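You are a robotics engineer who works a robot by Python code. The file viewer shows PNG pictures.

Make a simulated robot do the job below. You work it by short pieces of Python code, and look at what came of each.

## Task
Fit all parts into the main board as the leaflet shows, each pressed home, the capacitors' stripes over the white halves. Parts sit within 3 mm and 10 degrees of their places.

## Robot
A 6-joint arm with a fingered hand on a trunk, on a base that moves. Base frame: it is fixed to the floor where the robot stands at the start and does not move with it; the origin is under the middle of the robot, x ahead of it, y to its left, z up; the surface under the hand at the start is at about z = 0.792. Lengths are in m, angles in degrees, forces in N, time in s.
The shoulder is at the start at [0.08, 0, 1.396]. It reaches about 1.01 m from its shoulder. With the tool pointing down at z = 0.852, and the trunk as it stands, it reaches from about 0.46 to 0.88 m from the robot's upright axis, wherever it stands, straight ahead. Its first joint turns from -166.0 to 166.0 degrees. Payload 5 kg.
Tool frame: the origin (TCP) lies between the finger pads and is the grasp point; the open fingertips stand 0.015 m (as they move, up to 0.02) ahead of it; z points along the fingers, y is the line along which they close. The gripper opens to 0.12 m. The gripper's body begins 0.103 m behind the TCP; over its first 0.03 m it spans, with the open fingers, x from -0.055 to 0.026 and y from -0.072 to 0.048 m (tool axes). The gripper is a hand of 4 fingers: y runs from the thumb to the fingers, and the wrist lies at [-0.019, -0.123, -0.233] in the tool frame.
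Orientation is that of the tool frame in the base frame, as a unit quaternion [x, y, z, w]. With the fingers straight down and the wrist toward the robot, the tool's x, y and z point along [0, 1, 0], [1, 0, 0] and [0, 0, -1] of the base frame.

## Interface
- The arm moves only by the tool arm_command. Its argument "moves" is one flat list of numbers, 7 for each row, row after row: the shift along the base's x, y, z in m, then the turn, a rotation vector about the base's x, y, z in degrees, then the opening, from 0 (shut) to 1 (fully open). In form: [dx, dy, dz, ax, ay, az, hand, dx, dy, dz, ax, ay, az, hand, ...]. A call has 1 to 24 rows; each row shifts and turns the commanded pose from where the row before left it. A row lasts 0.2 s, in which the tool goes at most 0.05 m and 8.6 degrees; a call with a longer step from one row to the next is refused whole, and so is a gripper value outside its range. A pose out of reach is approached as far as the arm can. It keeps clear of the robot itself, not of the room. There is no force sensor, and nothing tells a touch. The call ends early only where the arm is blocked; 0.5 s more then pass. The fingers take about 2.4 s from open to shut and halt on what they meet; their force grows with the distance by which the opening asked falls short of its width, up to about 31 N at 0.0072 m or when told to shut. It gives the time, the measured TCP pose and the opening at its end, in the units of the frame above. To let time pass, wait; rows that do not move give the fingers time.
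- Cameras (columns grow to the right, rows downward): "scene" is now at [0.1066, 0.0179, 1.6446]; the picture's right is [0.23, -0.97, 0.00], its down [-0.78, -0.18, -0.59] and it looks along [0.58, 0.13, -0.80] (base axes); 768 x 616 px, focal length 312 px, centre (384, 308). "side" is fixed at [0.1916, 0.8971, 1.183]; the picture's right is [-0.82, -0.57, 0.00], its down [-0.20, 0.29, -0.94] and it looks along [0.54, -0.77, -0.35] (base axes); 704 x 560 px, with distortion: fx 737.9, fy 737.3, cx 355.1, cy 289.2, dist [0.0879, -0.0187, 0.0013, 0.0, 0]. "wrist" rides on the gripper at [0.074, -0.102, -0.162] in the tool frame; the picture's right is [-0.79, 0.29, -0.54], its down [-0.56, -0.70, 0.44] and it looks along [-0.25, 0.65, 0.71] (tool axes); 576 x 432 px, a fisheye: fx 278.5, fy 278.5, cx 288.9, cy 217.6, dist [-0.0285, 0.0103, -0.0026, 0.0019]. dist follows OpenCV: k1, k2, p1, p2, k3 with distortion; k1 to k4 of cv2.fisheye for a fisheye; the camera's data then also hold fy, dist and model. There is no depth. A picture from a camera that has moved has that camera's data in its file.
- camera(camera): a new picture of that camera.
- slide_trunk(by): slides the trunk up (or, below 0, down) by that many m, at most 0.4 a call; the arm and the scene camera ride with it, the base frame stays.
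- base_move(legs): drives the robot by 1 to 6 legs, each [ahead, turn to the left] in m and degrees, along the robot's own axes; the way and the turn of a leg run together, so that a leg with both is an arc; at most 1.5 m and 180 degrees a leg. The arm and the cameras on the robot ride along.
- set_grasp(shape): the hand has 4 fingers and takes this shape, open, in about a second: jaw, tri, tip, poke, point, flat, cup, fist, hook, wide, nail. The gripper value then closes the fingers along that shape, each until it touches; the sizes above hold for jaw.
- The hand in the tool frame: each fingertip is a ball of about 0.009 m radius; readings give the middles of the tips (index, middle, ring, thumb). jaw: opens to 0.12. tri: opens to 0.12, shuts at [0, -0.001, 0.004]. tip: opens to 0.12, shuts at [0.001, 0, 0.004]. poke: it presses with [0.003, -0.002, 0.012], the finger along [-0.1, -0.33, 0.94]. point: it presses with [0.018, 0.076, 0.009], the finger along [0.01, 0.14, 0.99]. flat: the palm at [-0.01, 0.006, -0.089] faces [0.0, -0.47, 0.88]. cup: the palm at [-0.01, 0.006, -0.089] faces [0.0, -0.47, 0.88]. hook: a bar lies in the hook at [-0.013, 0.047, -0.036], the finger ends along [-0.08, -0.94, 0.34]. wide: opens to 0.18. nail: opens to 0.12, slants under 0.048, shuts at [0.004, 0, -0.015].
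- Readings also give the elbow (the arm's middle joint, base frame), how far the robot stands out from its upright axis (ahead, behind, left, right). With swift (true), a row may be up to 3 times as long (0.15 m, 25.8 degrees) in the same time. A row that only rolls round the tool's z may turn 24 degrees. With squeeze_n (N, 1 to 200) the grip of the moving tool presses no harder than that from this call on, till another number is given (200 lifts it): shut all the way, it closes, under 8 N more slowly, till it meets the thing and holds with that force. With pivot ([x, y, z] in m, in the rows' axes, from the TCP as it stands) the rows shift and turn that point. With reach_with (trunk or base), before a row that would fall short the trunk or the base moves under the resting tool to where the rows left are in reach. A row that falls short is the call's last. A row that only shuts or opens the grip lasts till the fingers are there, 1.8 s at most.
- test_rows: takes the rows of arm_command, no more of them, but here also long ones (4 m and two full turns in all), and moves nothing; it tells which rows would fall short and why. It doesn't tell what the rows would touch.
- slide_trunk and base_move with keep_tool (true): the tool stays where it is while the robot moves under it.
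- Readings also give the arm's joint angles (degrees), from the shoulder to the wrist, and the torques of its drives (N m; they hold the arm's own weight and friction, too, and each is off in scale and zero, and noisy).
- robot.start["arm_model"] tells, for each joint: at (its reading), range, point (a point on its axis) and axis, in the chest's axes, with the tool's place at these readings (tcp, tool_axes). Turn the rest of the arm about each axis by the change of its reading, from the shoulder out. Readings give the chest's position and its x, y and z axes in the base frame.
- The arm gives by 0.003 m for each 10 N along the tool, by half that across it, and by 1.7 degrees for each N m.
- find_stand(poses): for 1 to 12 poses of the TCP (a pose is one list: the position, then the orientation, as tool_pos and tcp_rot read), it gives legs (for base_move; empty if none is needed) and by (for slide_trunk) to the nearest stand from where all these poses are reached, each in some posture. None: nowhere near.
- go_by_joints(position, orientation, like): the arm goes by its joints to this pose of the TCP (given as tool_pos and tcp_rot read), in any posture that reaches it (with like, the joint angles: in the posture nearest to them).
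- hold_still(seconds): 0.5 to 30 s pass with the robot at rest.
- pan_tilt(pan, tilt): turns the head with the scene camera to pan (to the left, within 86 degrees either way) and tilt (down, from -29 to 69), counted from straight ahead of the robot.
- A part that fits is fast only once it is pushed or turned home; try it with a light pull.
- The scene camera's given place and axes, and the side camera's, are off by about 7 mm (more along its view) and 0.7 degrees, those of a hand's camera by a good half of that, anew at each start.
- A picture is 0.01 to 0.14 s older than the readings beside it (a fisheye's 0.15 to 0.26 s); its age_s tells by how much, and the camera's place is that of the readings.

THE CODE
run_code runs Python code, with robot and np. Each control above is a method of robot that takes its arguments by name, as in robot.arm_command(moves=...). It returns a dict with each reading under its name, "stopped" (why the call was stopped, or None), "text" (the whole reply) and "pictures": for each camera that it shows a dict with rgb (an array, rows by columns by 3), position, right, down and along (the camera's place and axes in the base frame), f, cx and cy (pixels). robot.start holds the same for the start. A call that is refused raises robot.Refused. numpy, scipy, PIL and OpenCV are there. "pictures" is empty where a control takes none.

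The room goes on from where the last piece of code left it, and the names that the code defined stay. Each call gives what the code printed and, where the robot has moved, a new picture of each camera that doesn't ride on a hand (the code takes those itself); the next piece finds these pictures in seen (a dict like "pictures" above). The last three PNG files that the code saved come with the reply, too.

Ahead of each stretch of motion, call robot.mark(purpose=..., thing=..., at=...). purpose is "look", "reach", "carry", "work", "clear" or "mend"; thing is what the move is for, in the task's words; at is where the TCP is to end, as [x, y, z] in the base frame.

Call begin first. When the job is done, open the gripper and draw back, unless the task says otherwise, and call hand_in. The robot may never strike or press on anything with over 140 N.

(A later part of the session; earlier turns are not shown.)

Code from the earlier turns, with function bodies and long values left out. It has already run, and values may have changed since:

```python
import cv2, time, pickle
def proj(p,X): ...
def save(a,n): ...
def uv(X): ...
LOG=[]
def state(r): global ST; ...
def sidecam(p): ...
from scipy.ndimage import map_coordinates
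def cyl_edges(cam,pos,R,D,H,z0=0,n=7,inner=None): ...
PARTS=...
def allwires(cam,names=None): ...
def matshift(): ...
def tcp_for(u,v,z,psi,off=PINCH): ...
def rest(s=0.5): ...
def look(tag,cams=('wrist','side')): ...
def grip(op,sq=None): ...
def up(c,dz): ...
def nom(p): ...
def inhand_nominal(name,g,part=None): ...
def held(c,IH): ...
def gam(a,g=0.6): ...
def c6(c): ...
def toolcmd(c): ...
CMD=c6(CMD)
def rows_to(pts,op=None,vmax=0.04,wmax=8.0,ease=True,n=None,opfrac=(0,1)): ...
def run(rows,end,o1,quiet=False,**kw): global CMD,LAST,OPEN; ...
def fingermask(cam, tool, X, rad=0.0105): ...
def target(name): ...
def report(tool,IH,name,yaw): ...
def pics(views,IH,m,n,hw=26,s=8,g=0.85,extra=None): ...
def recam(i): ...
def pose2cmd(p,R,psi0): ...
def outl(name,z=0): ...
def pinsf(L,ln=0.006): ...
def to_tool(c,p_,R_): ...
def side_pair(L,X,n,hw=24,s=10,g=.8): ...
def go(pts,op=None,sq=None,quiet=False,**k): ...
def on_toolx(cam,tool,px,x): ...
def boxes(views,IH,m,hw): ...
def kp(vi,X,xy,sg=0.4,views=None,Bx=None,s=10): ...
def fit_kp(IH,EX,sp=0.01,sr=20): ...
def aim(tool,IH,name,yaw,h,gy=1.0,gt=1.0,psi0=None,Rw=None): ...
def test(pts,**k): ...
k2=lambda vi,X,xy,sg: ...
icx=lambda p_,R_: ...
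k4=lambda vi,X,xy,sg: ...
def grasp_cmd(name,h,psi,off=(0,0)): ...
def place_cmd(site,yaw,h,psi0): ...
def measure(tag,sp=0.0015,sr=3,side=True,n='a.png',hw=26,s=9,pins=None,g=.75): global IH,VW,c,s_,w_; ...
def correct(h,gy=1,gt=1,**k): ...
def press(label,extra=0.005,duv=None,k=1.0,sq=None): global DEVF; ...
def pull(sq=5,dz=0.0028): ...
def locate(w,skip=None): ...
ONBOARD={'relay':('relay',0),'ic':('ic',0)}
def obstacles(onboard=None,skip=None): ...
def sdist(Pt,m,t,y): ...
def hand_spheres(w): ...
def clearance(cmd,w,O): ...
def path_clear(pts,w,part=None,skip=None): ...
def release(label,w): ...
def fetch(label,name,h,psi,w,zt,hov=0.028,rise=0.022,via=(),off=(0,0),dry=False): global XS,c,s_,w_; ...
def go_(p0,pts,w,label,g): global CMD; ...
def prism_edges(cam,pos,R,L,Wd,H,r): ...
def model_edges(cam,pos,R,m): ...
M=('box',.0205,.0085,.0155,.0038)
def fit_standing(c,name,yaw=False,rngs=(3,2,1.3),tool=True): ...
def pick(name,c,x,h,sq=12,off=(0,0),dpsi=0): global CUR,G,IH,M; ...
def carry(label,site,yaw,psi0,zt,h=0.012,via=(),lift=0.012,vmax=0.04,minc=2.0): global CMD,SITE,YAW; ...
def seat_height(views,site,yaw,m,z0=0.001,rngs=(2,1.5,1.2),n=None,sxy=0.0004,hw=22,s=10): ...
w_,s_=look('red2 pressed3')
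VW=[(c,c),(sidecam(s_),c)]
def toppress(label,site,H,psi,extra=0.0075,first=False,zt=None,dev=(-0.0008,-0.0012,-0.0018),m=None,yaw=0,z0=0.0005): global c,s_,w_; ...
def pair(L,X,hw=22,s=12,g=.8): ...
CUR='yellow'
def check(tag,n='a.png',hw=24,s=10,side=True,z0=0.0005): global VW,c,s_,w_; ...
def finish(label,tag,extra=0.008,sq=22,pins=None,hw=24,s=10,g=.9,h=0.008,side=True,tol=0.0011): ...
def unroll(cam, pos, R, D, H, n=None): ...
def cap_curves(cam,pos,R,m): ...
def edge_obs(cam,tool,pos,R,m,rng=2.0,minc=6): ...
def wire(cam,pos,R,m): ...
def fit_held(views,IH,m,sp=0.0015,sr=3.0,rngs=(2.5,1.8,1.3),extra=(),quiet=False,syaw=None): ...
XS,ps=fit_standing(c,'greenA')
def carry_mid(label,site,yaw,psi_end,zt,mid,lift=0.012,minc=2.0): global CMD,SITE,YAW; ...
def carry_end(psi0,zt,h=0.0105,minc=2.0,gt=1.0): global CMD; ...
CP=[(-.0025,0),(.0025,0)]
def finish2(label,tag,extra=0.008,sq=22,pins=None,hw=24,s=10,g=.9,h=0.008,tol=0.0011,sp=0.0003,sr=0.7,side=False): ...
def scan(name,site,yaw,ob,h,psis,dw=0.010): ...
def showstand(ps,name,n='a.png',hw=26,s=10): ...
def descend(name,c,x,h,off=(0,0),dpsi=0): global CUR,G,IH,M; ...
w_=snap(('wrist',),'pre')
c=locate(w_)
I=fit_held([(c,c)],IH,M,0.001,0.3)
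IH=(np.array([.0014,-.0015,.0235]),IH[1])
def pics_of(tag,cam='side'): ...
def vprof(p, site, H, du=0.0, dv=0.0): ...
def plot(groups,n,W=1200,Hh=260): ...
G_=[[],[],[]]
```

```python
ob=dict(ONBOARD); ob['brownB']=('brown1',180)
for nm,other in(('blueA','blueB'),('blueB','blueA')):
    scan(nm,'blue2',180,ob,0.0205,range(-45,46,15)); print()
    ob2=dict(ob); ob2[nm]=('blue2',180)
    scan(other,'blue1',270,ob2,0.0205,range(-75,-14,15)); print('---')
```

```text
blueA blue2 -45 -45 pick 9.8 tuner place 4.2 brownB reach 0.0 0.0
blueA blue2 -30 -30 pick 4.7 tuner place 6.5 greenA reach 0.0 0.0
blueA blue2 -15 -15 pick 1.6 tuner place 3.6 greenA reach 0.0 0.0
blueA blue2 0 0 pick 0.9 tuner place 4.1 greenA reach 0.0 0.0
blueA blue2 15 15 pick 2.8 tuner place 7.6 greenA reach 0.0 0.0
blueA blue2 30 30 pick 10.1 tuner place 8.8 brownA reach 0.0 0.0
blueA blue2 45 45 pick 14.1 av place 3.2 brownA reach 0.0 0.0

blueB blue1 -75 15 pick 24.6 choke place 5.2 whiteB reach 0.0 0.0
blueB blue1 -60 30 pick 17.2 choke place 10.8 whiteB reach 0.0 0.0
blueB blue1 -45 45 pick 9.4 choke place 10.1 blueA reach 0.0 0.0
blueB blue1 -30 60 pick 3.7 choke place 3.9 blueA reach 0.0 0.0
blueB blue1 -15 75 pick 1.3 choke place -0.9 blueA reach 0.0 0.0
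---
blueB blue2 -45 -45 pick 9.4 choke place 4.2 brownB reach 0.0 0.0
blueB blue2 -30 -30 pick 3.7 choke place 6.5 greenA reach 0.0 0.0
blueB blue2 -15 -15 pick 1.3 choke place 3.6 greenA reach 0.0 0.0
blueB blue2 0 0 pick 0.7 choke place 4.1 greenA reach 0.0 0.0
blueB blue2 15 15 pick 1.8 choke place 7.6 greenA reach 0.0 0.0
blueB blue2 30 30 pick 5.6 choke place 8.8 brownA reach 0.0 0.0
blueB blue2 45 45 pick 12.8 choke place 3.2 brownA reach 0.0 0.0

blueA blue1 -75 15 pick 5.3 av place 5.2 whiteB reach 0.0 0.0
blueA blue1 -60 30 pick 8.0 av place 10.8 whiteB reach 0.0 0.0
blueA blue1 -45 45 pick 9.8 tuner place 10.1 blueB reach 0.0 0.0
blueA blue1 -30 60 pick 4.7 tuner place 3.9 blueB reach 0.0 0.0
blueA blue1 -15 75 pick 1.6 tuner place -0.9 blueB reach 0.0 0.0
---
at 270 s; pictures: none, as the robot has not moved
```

```python
def devs(): print('dev now',((uv(np.array(ST['tool_pos']))-CMD[:3])*1e3).round(1),((uv(c['tp'])-CMD[:3])*1e3).round(1))
fetch('blue capacitor','blueA',0.0205,29,0.028,0.860,dry=True)
release('brown capacitor',0.019)
ps=fetch('blue capacitor','blueA',0.0205,29,0.028,0.860)
showstand(ps,'blueA'); devs()
x=seat_height([(sidecam(s_),None)],'brown1',180,PARTS['brownA'][0],n='b.png')
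```

```text
clear (np.float64(6.8), 'brownA') at grasp (np.float64(0.008115641049117706), 'tuner')
clear (np.float64(6.8), 'brownA') at grasp (np.float64(0.008115641049117706), 'tuner')
t 274.0 cmd [ -5.7 694.9 846.6] [29.  0.  0.] err [-2.2  0.3 -2.9] w 0.0258 tq [1.81, 15.39, -1.96, 10.8, 0.32, 0.48, 0.1] trunk 0.077
loc n 29 dev [-2.42  0.67 -1.25] [ 0.08 -0.15  0.22] med 0.14
blueA stands off by mm [-0.19  0.97] n 32
w 0.0258
dev now [-2.1  0.4 -2.9] [-2.4  0.7 -1.2]
brown1 seat mm [ 0.03 -0.05  0.54] [45]
at 274 s; pictures: scene, side, a.png, b.png
```

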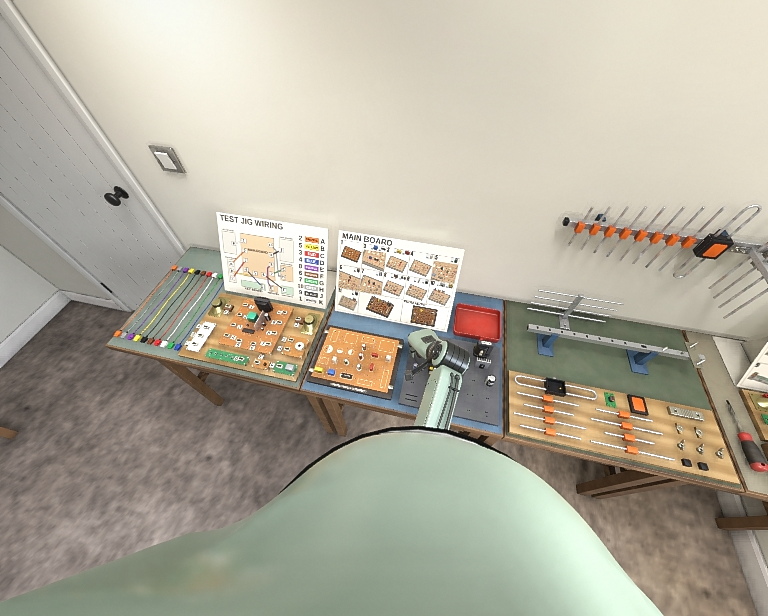

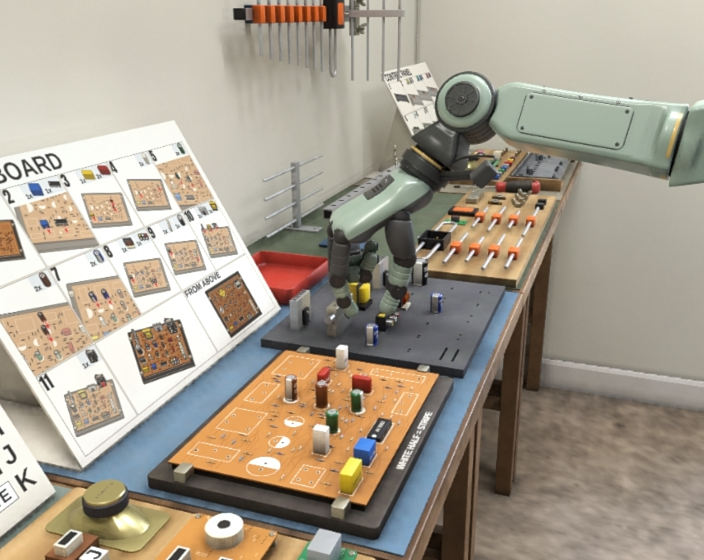

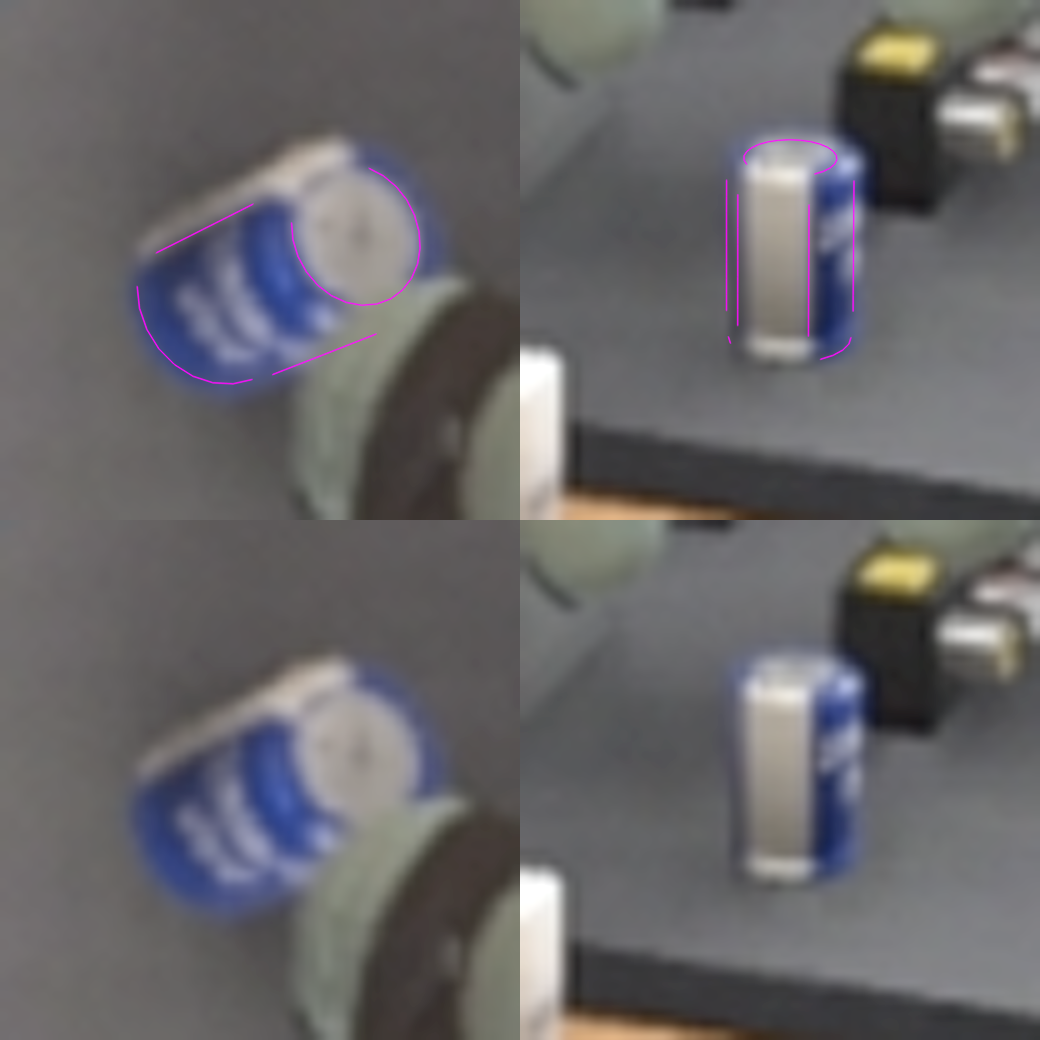

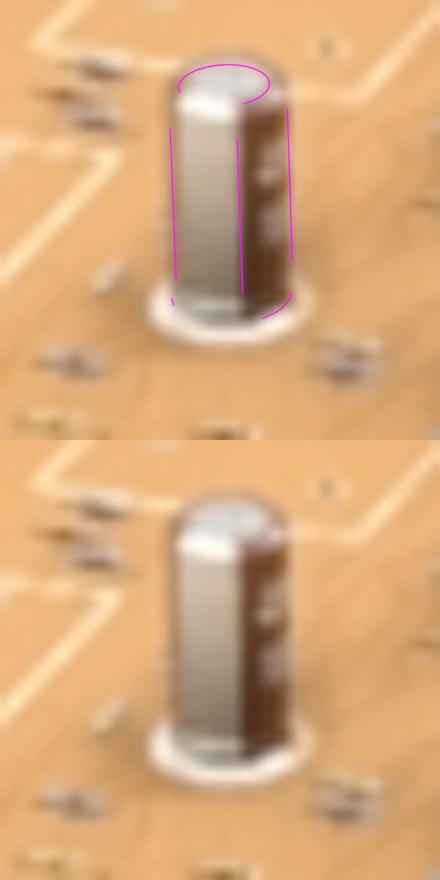

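```python
XS[1]=0.0005
descend('blueA',c,XS,0.0205); grip(0,10); print(ST['fingertips'])
IH=(np.array([.0015,-.0015,.0232]),IH[1]); CPB=[(-0.00375,0),(0.00375,0)]
carry('blue capacitor','blue2',180,29,0.868,h=0.0115)
measure('blue2 hover',pins=CPB,hw=24,s=11); print(IH[0]*1e3)
p_,R_=held(c,IH); save(np.vstack([unroll(cm,p_,R_,M[1],M[2]) for cm,t in VW]),'b.png')
```

```text
t 275.5 cmd [ -4.3 693.5 818.3] [29.  0.  0.] err [-2.7  0.  -2.1] w 0.0258 tq [2.25, 14.93, -1.9, 10.86, 0.4, 0.55, -0.01] trunk 0.077
t 276.6 cmd [ -4.3 693.5 818.3] [29.  0.  0.] err [-2.6 -0.  -1.9] w 0.0125 tq [2.29, 14.84, -1.86, 10.49, 0.37, 0.58, 0.02] trunk 0.077
[[0.0017, 0.0129, 0.0048], [-0.0114, -0.0041, -0.0594], [-0.033, -0.0086, -0.0677], [0.0007, -0.0174, 0.0031]]
clear (np.float64(11.1), 'whiteA/part') seated (np.float64(0.00790144320700267), 'brownA')
t 279.5 cmd [-226.5  701.4  838.9] [29.1  0.   0. ] err [-1.3  0.4 -2.8] w 0.0114 tq [2.66, 17.36, -1.91, 11.51, -0.22, 0.92, 0.03] trunk 0.077
loc n 17 dev [-1.74  1.29 -1.97] [0.01 0.06 0.06] med 0.14
w 0.0114 [[0.0032, 0.0131, 0.005], [0.0007, -0.0174, 0.0031]]
fit: shift mm(tool) [ 0.55 -0.32 -0.25] rot deg(tool) [3.6 0.  5.3] sd rot [0.6 0.7 1.5] n/med [(33, 0.34), (38, 0.34)]
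blue2 foot off mm (u,v,z) [-0.7   1.07 11.31] yaw off -5.2 lean of axis to u,v deg [-1.5  3.2]
[ 2.10410736 -2.90623741 22.92058448]
at 280 s; pictures: scene, side, a.png, b.png
```

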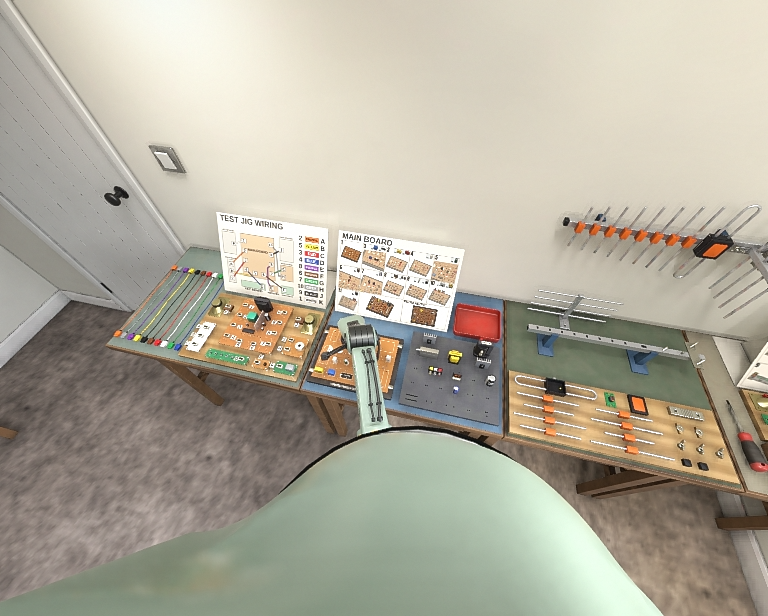

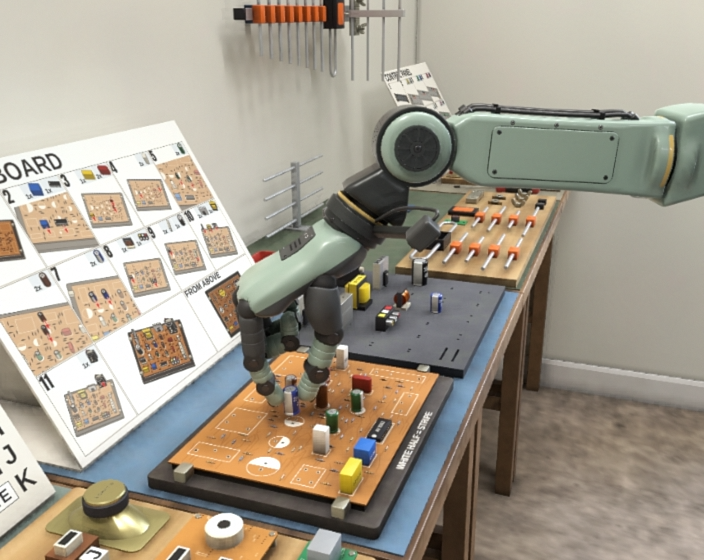

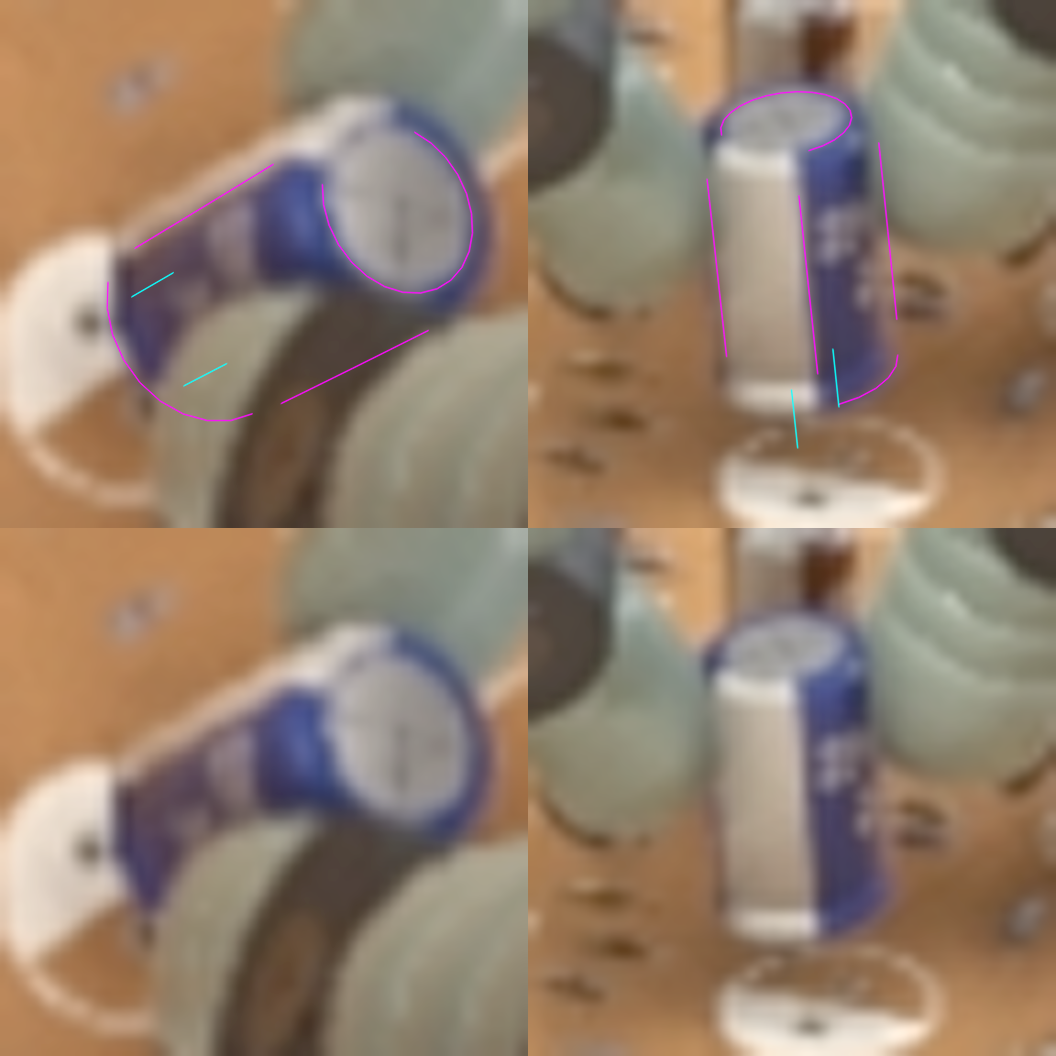

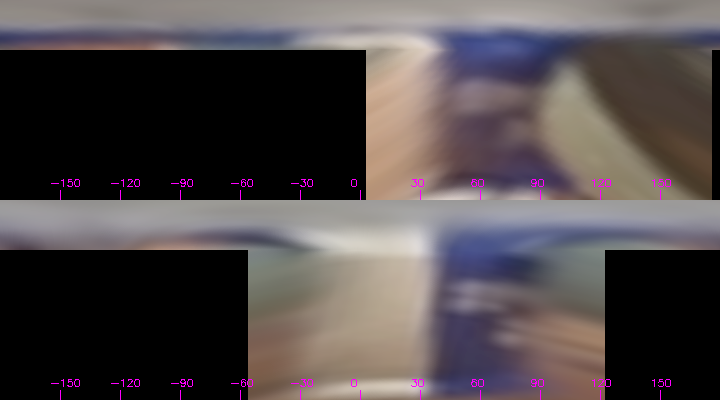

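```python
t=aim(c,IH,SITE,YAW,0.0); t[:3]+=uv(c['tp'])-CMD[:3]; print(t,clearance(t,0.012,obstacles(skip=CUR)),clearance(t,0.026,obstacles(skip=CUR)))
finish('blue capacitor','blue2',pins=CPB,hw=24,s=11)
```

```text
[-0.22717048  0.7003922   0.82572159 34.38058462  3.01431779  1.80913679] (np.float64(0.008285233298438797), 'brownA') (np.float64(0.005715506518824437), 'brownA')
t 281.0 cmd [-225.4  699.1  835.7] [34.4  3.   1.8] err [-1.5  1.7 -1.7] w 0.0115 tq [2.66, 17.95, -1.93, 10.93, -0.11, 0.97, 0.02] trunk 0.077
loc n 19 dev [-1.7   1.35 -1.73] [-0.06 -0.06  0.16] med 0.13
w 0.0122 [[0.0019, 0.0126, 0.0046], [0.0022, -0.0172, 0.004]]
fit: shift mm(tool) [0.23 0.32 0.47] rot deg(tool) [-0.8  1.   5.5] sd rot [0.6 0.6 1.4] n/med [(33, 0.26), (38, 0.32)]
blue2 foot off mm (u,v,z) [-0.79  0.17  7.8 ] yaw off -5.3 lean of axis to u,v deg [1.5 0.1]
t 283.1 cmd [-224.9  699.   819.9] [34.4  3.   1.8] err [-1.9  1.4  4.6] w 0.0112 tq [3.18, 12.18, -2.04, 6.15, -0.95, -0.01, -0.19] trunk 0.077
loc n 17 dev [-1.73  1.8   5.02] [0.06 0.11 0.07] med 0.12
w 0.0112 load N ~ 22.5 tool over board 22.3 foot if unmoved [-0.3  0.6 -1.3]
blue2 seat mm [-0.67  0.39  0.66] [32, 40]
t 285.0 cmd [-224.9  699.   830. ] [34.4  3.   1.8] err [-2.6  0.3 -1.7] w 0.0097 tq [2.84, 18.56, -1.9, 12.0, -0.19, 1.2, 0.03] trunk 0.077
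loc n 18 dev [-1.79  1.21 -3.28] [-0.1  -0.08  0.13] med 0.13
w 0.011 load N ~ -5.2 tool over board 24.1 foot if unmoved [-0.3 -0.1  0.6]
blue2 seat mm [-0.13  0.14  0.76] [33, 41]
at 285 s; pictures: scene, side, a.png, b.png, c.png
```

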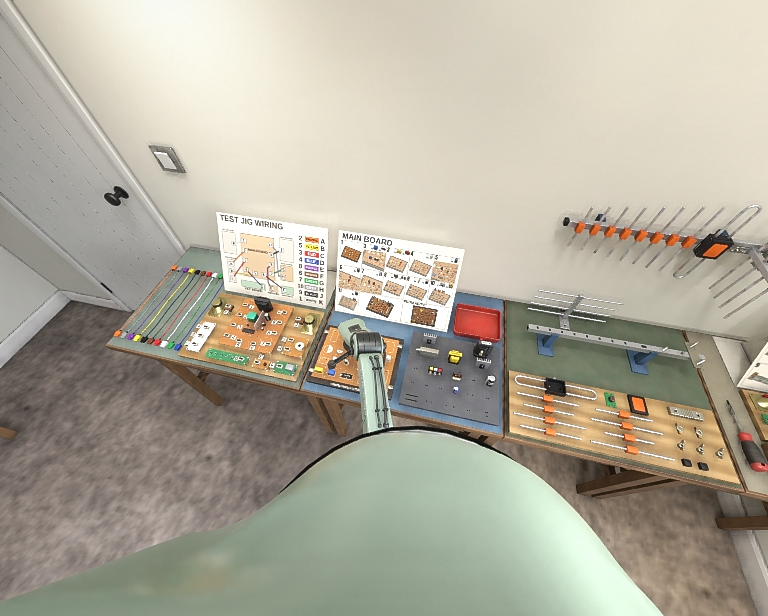

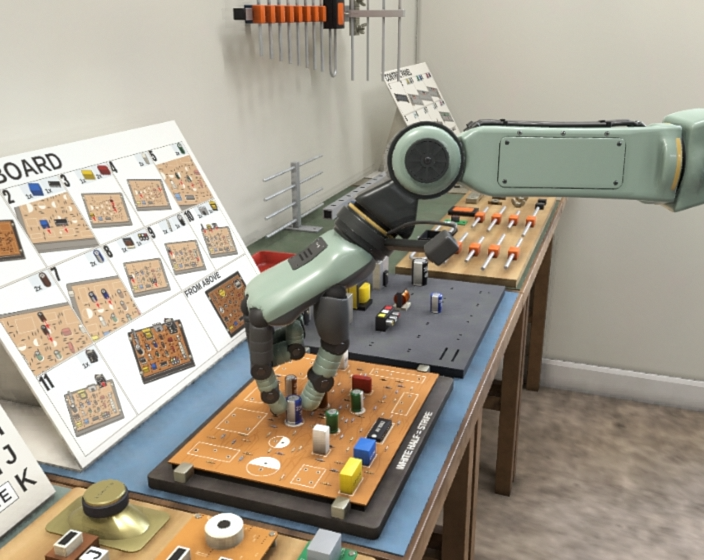

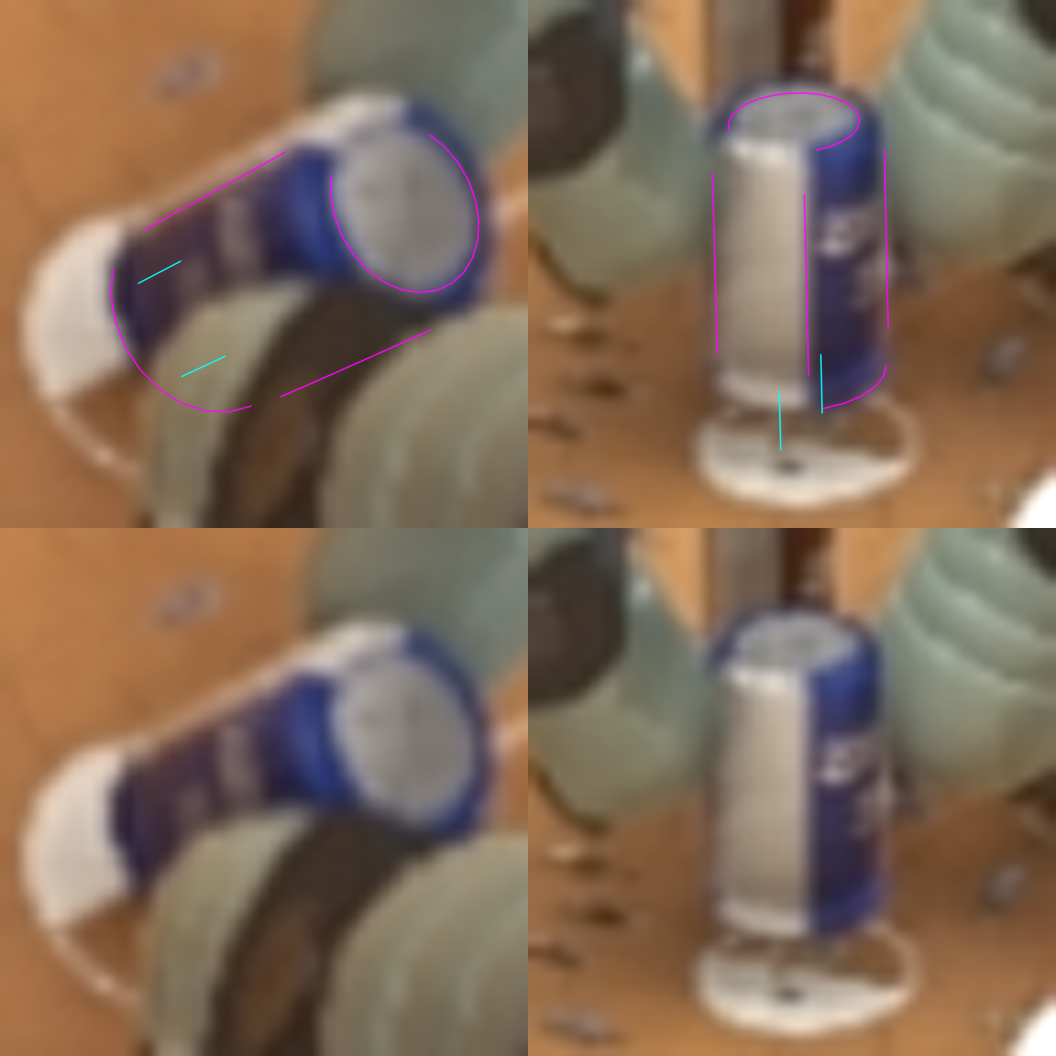

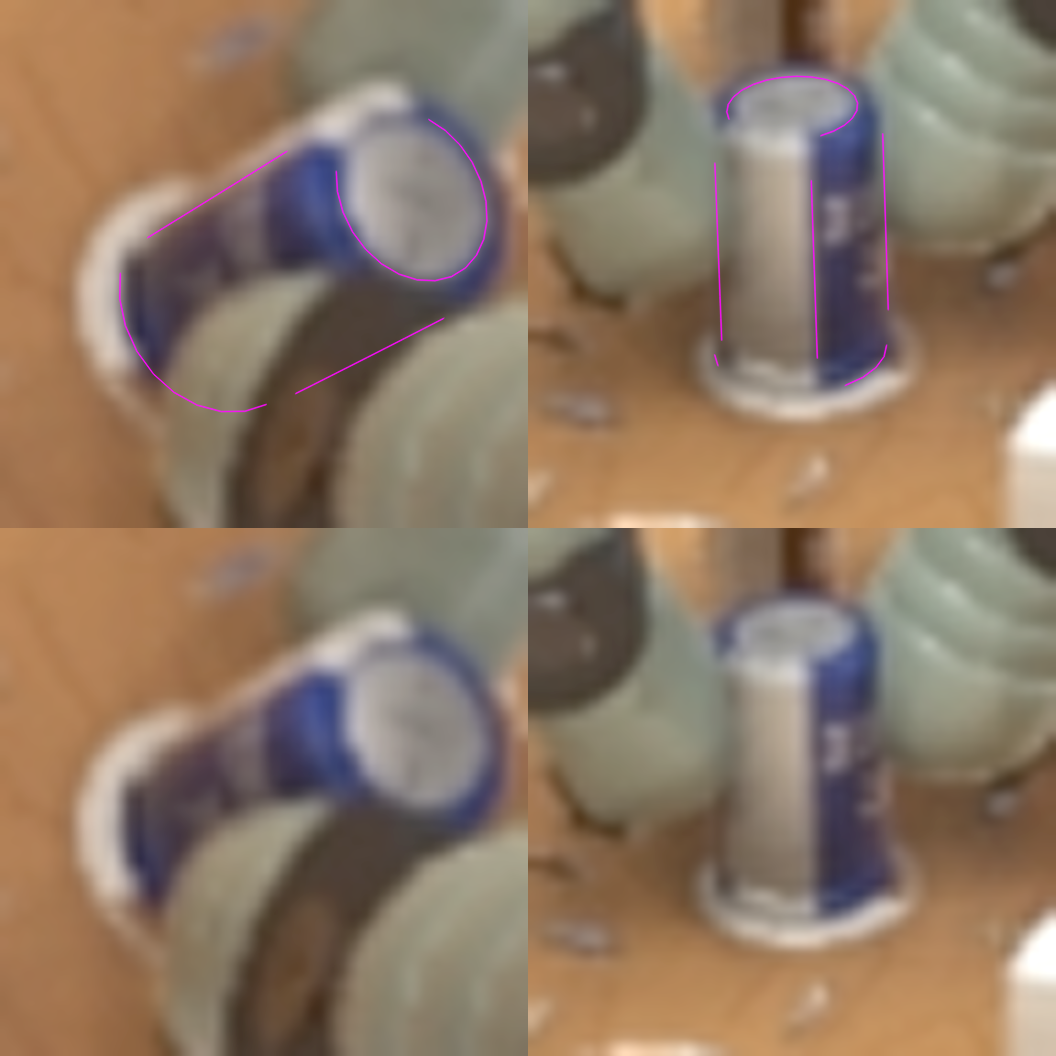

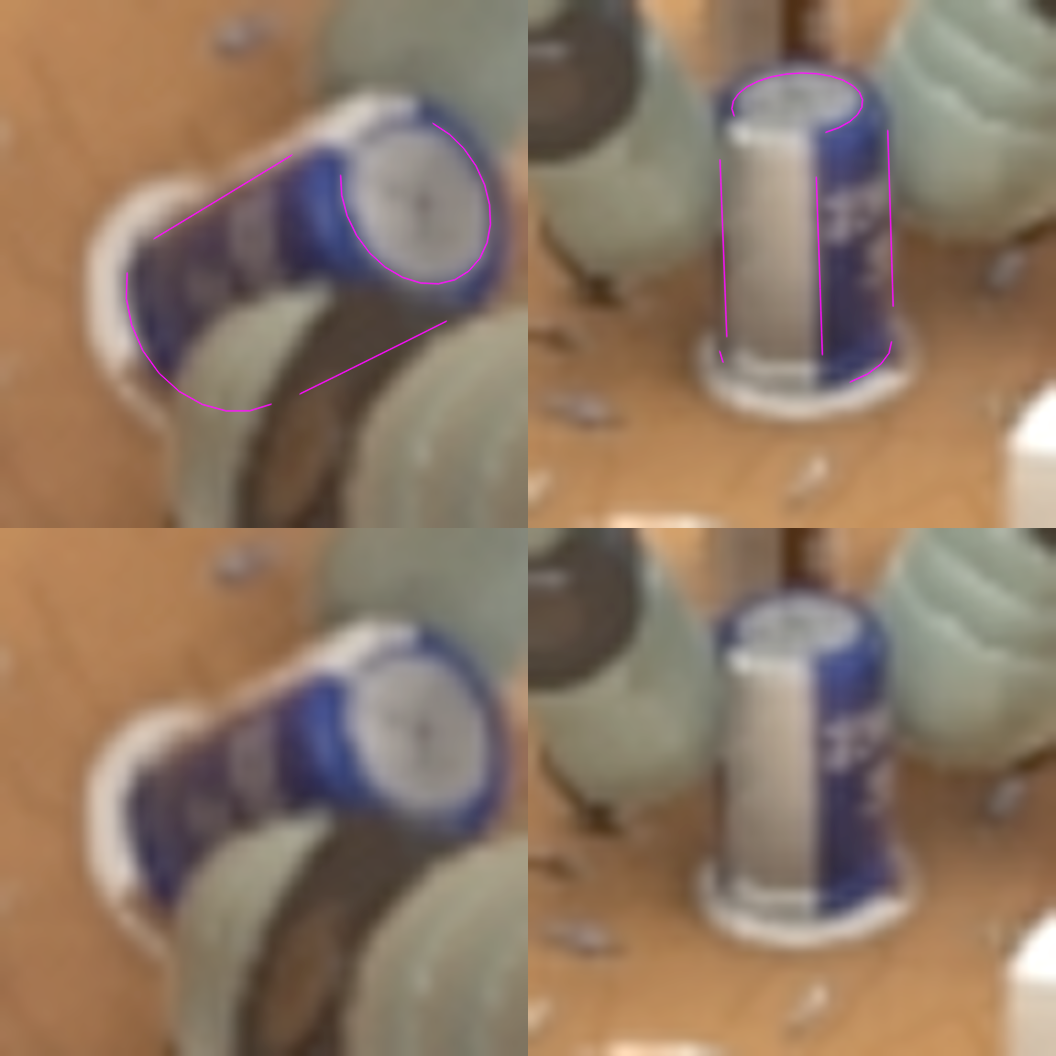

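```python
release('blue capacitor',0.021)
ps=fetch('blue capacitor','blueB',0.0205,-52,0.028,0.862)
showstand(ps,'blueB'); devs()
x=seat_height([(sidecam(s_),None)],'blue2',180,PARTS['blueA'][0],n='b.png')
```

```text
clear (np.float64(4.9), 'brownA') at grasp (np.float64(0.012690694303621403), 'choke')
t 290.3 cmd [127.9 643.6 846.6] [-52.   0.   0.] err [-0.9  1.9 -1.9] w 0.0279 tq [2.07, 12.68, -1.98, 10.38, -1.51, 0.38, 0.09] trunk 0.077
no board
blueB stands off by mm [ 0.88 -1.03] n 45
w 0.0279
dev now [-0.9  2.  -2. ] [-0.9  1.4 -1.5]
blue2 seat mm [-0.04  0.26  1.17] [49]
at 291 s; pictures: scene, side, a.png, b.png
```

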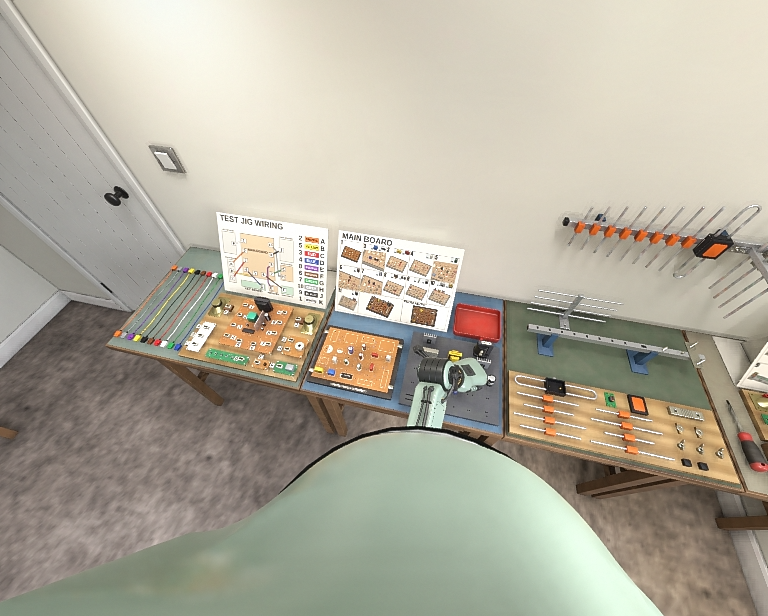

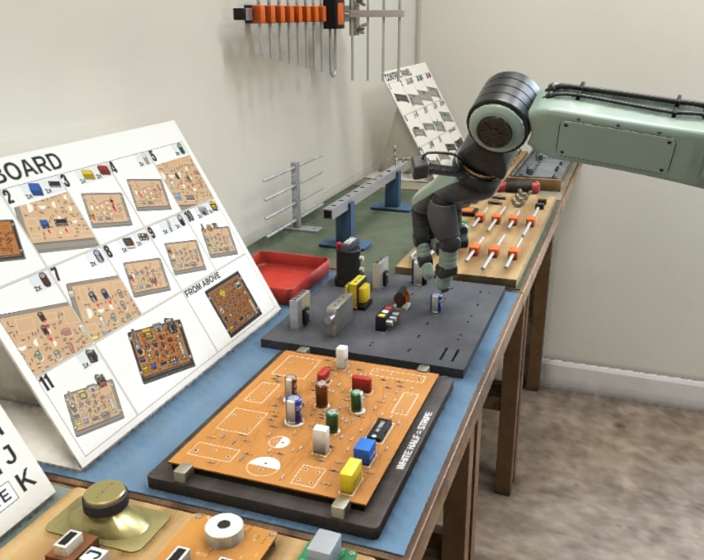

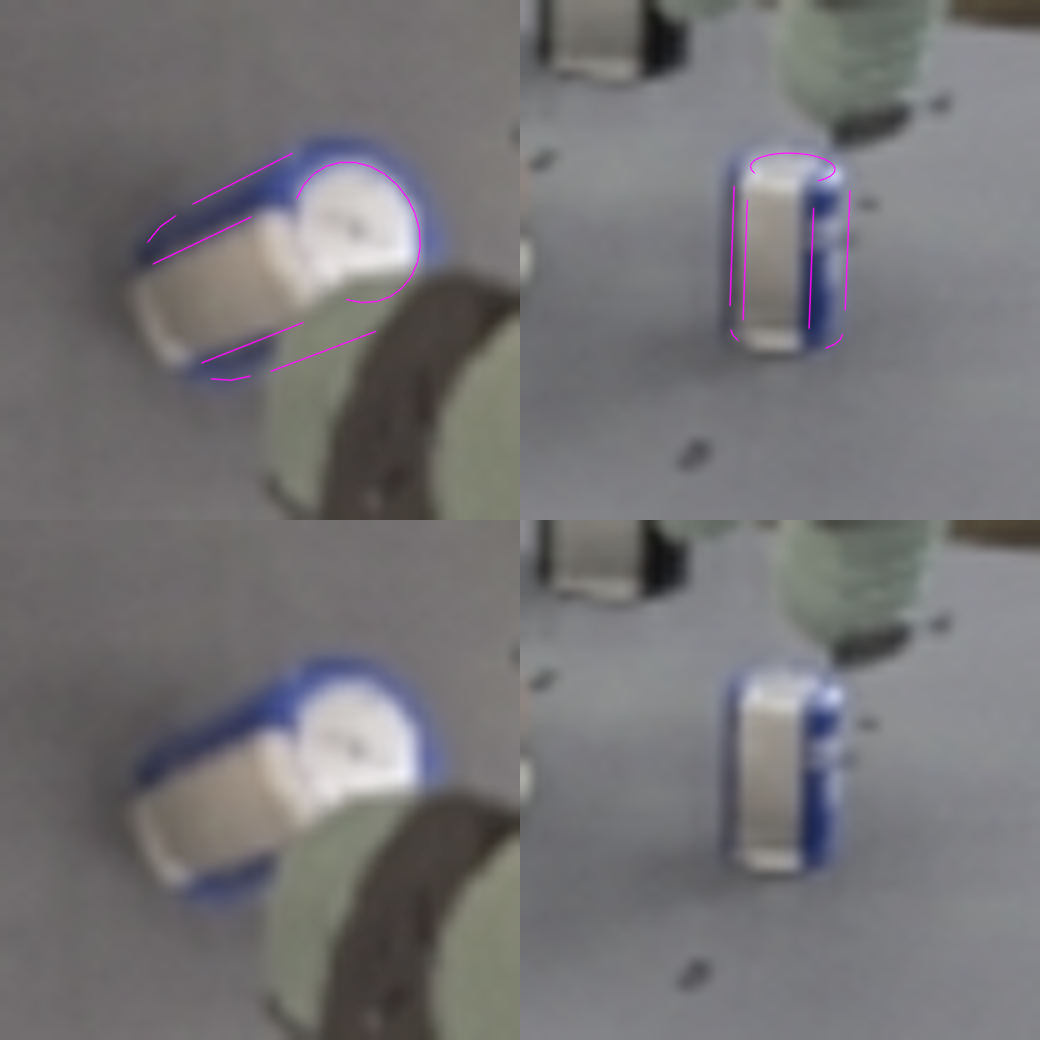

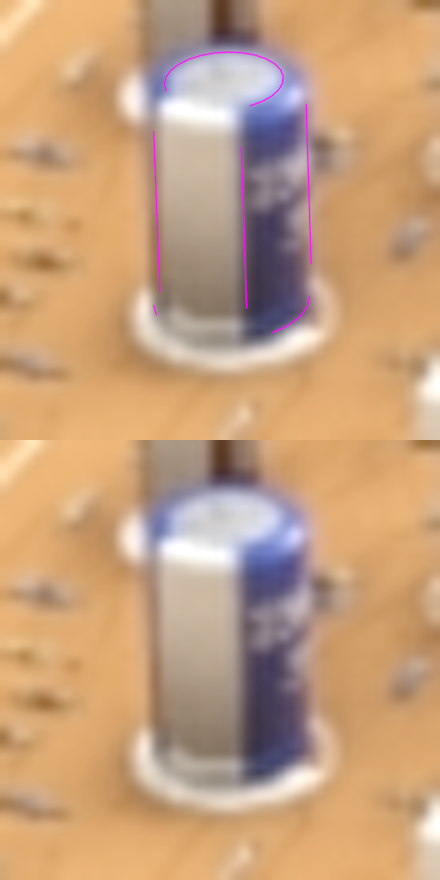

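```python
def hprof(p,site,z,du=0.0):
    cm=sidecam(p); t=target(site); d=cm['position']-t; d[2]=0; d/=np.linalg.norm(d); lat=np.cross([0,0,1],d)
    s=np.arange(-0.014,0.014,0.0001); X=t+d*du+np.outer(s,lat)+[0,0,z]; q=proj(cm,X)
    return s*1e3,np.stack([map_coordinates(p['rgb'][...,k].astype(float),[q[:,1],q[:,0]],order=3) for k in range(3)],1)
G_=[[],[],[],[]]
for tag in('blue2 pressed','blue2 pulled','blueB hover'):
    p=pics_of(tag)
    z,b=hprof(p,'blue2',0.004,0.007); G_[0].append((z,b.mean(1),'low '+tag))
    z,b=hprof(p,'blue2',0.022,0.007); G_[1].append((z,b.mean(1),'high '+tag))
    z,b=vprof(p,'blue2',0.025,0.007,0.004); G_[2].append((z,b.mean(1),'vert '+tag))
    z,b=hprof(p,'blue2',0.0255,0.0); G_[3].append((z,b.mean(1),'top '+tag))
plot(G_,'a.png',Hh=230)
```

```text
at 291 s; pictures: a.png
```

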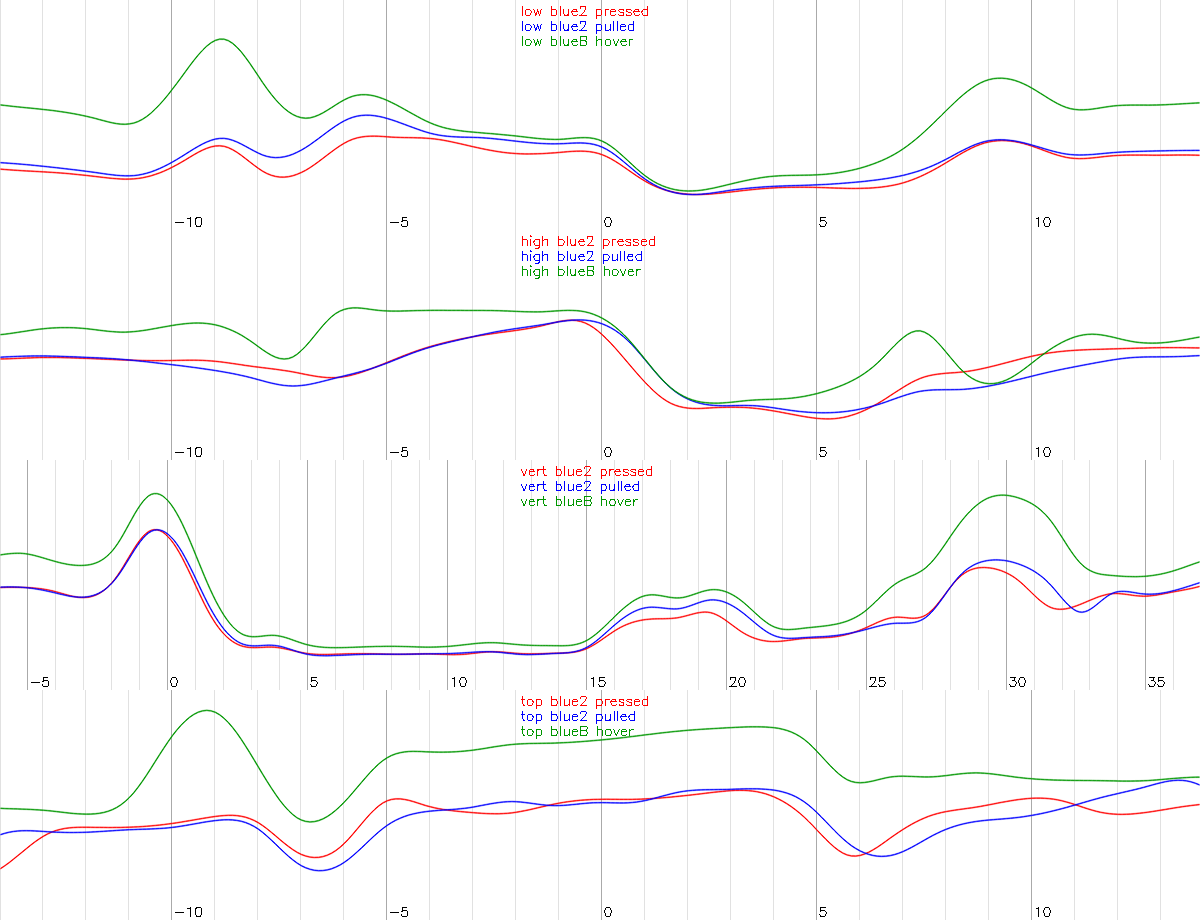

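```python
descend('blueB',c,XS,0.0205)
def precheck(n='a.png',hw=30,s=9,sp=0.001,sr=0.3,side=False):
    global c,w_,s_,I
    w_,s_=look('pre'); c=locate(w_); devs(); print(IH[0]*1e3,[ST['fingertips'][i] for i in(0,3)])
    vs=[(c,c),(sidecam(s_),c)]; I=fit_held(vs if side else vs[:1],IH,M,sp,sr); print(I[0]*1e3); pics(vs,I,M,n,hw=hw,s=s)
precheck()
```

```text
t 291.8 cmd [128.7 639.9 818.5] [-52.   0.   0.] err [ 0.1  0.1 -1.6] w 0.0279 tq [1.86, 11.95, -1.88, 11.14, -1.57, 0.49, 0.07] trunk 0.077
no board
dev now [-0.   0.1 -1.1] [-0.3  0.  -0.9]
[ 1.5 -0.8 24.5] [[0.0008, 0.0232, 0.0051], [-0.0002, -0.0239, 0.0041]]
fit: shift mm(tool) [-0.39  1.17  1.51] rot deg(tool) [ 0.  -0.   0.2] sd rot [0.3 0.3 0.7] n/med [(55, 0.3)]
[ 1.10211339  0.36378179 26.01437091]
at 292 s; pictures: scene, side, a.png
```

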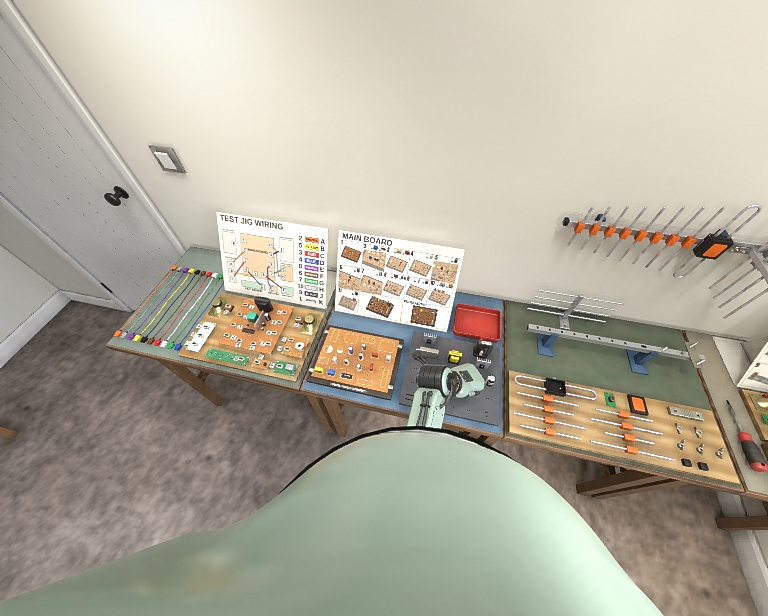

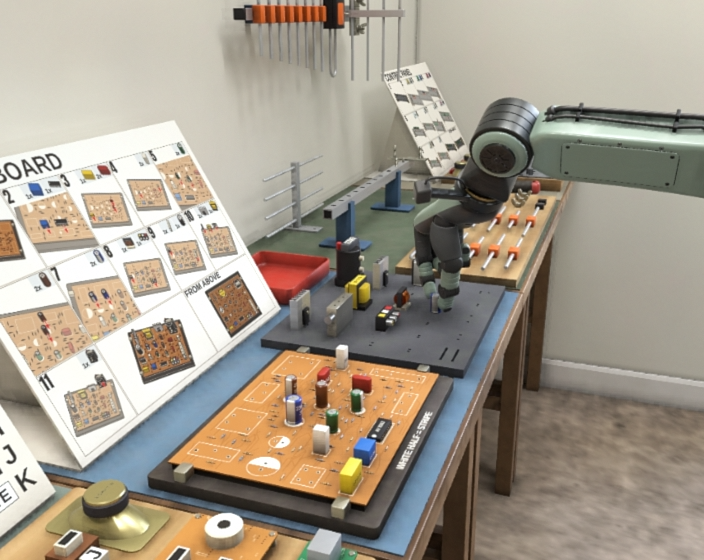

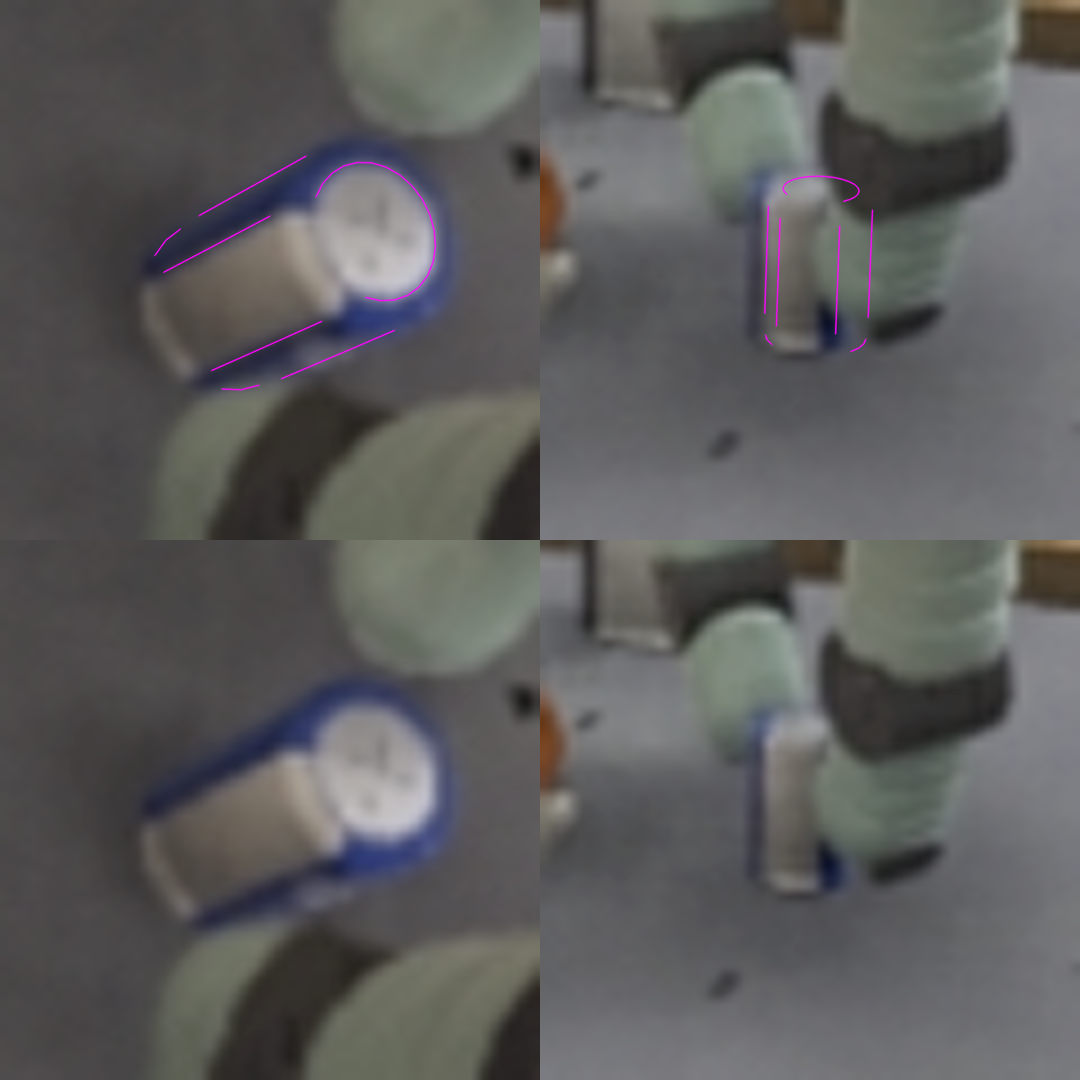

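```python
grip(0,10); print(ST['fingertips'])
IH=(np.array([.0016,-.0018,.0238]),IH[1])
carry('blue capacitor','blue1',270,38,0.870,h=0.0115)
measure('blue1 hover',pins=CPB,hw=24,s=11); print(IH[0]*1e3)
p_,R_=held(c,IH); save(np.vstack([unroll(cm,p_,R_,M[1],M[2]) for cm,t in VW]),'b.png')
```

```text
t 293.8 cmd [128.7 639.9 818.5] [-52.   0.   0.] err [-0.1 -0.1 -1.1] w 0.0137 tq [2.26, 11.97, -1.86, 10.81, -1.53, 0.45, 0.05] trunk 0.077
[[0.0014, 0.0153, 0.0046], [-0.0104, -0.0041, -0.0622], [-0.0327, -0.0081, -0.0715], [0.0, -0.0141, 0.0024]]
clear (np.float64(12.5), 'blueA/part') seated (np.float64(0.011290163168540583), 'blueA')
t 297.9 cmd [-266.   699.8  839.5] [38.1  0.   0. ] err [-1.1 -1.2 -3.2] w 0.0138 tq [2.51, 18.28, -1.91, 11.37, -0.11, 0.87, 0.09] trunk 0.077
loc n 13 dev [-1.26 -0.28 -2.56] [-0.02 -0.02  0.13] med 0.11
w 0.0138 [[0.0014, 0.0153, 0.0046], [0.0, -0.0141, 0.0024]]
fit: shift mm(tool) [ 0.5   2.   -0.58] rot deg(tool) [2.2 0.1 1.6] sd rot [0.7 0.6 1.1] n/med [(36, 0.33), (40, 0.22)]
blue1 foot off mm (u,v,z) [-1.58  1.72 11.04] yaw off -1.5 lean of axis to u,v deg [-1.3  1.8]
[ 2.13410663 -0.47394553 23.20447627]
at 298 s; pictures: scene, side, a.png, b.png
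```

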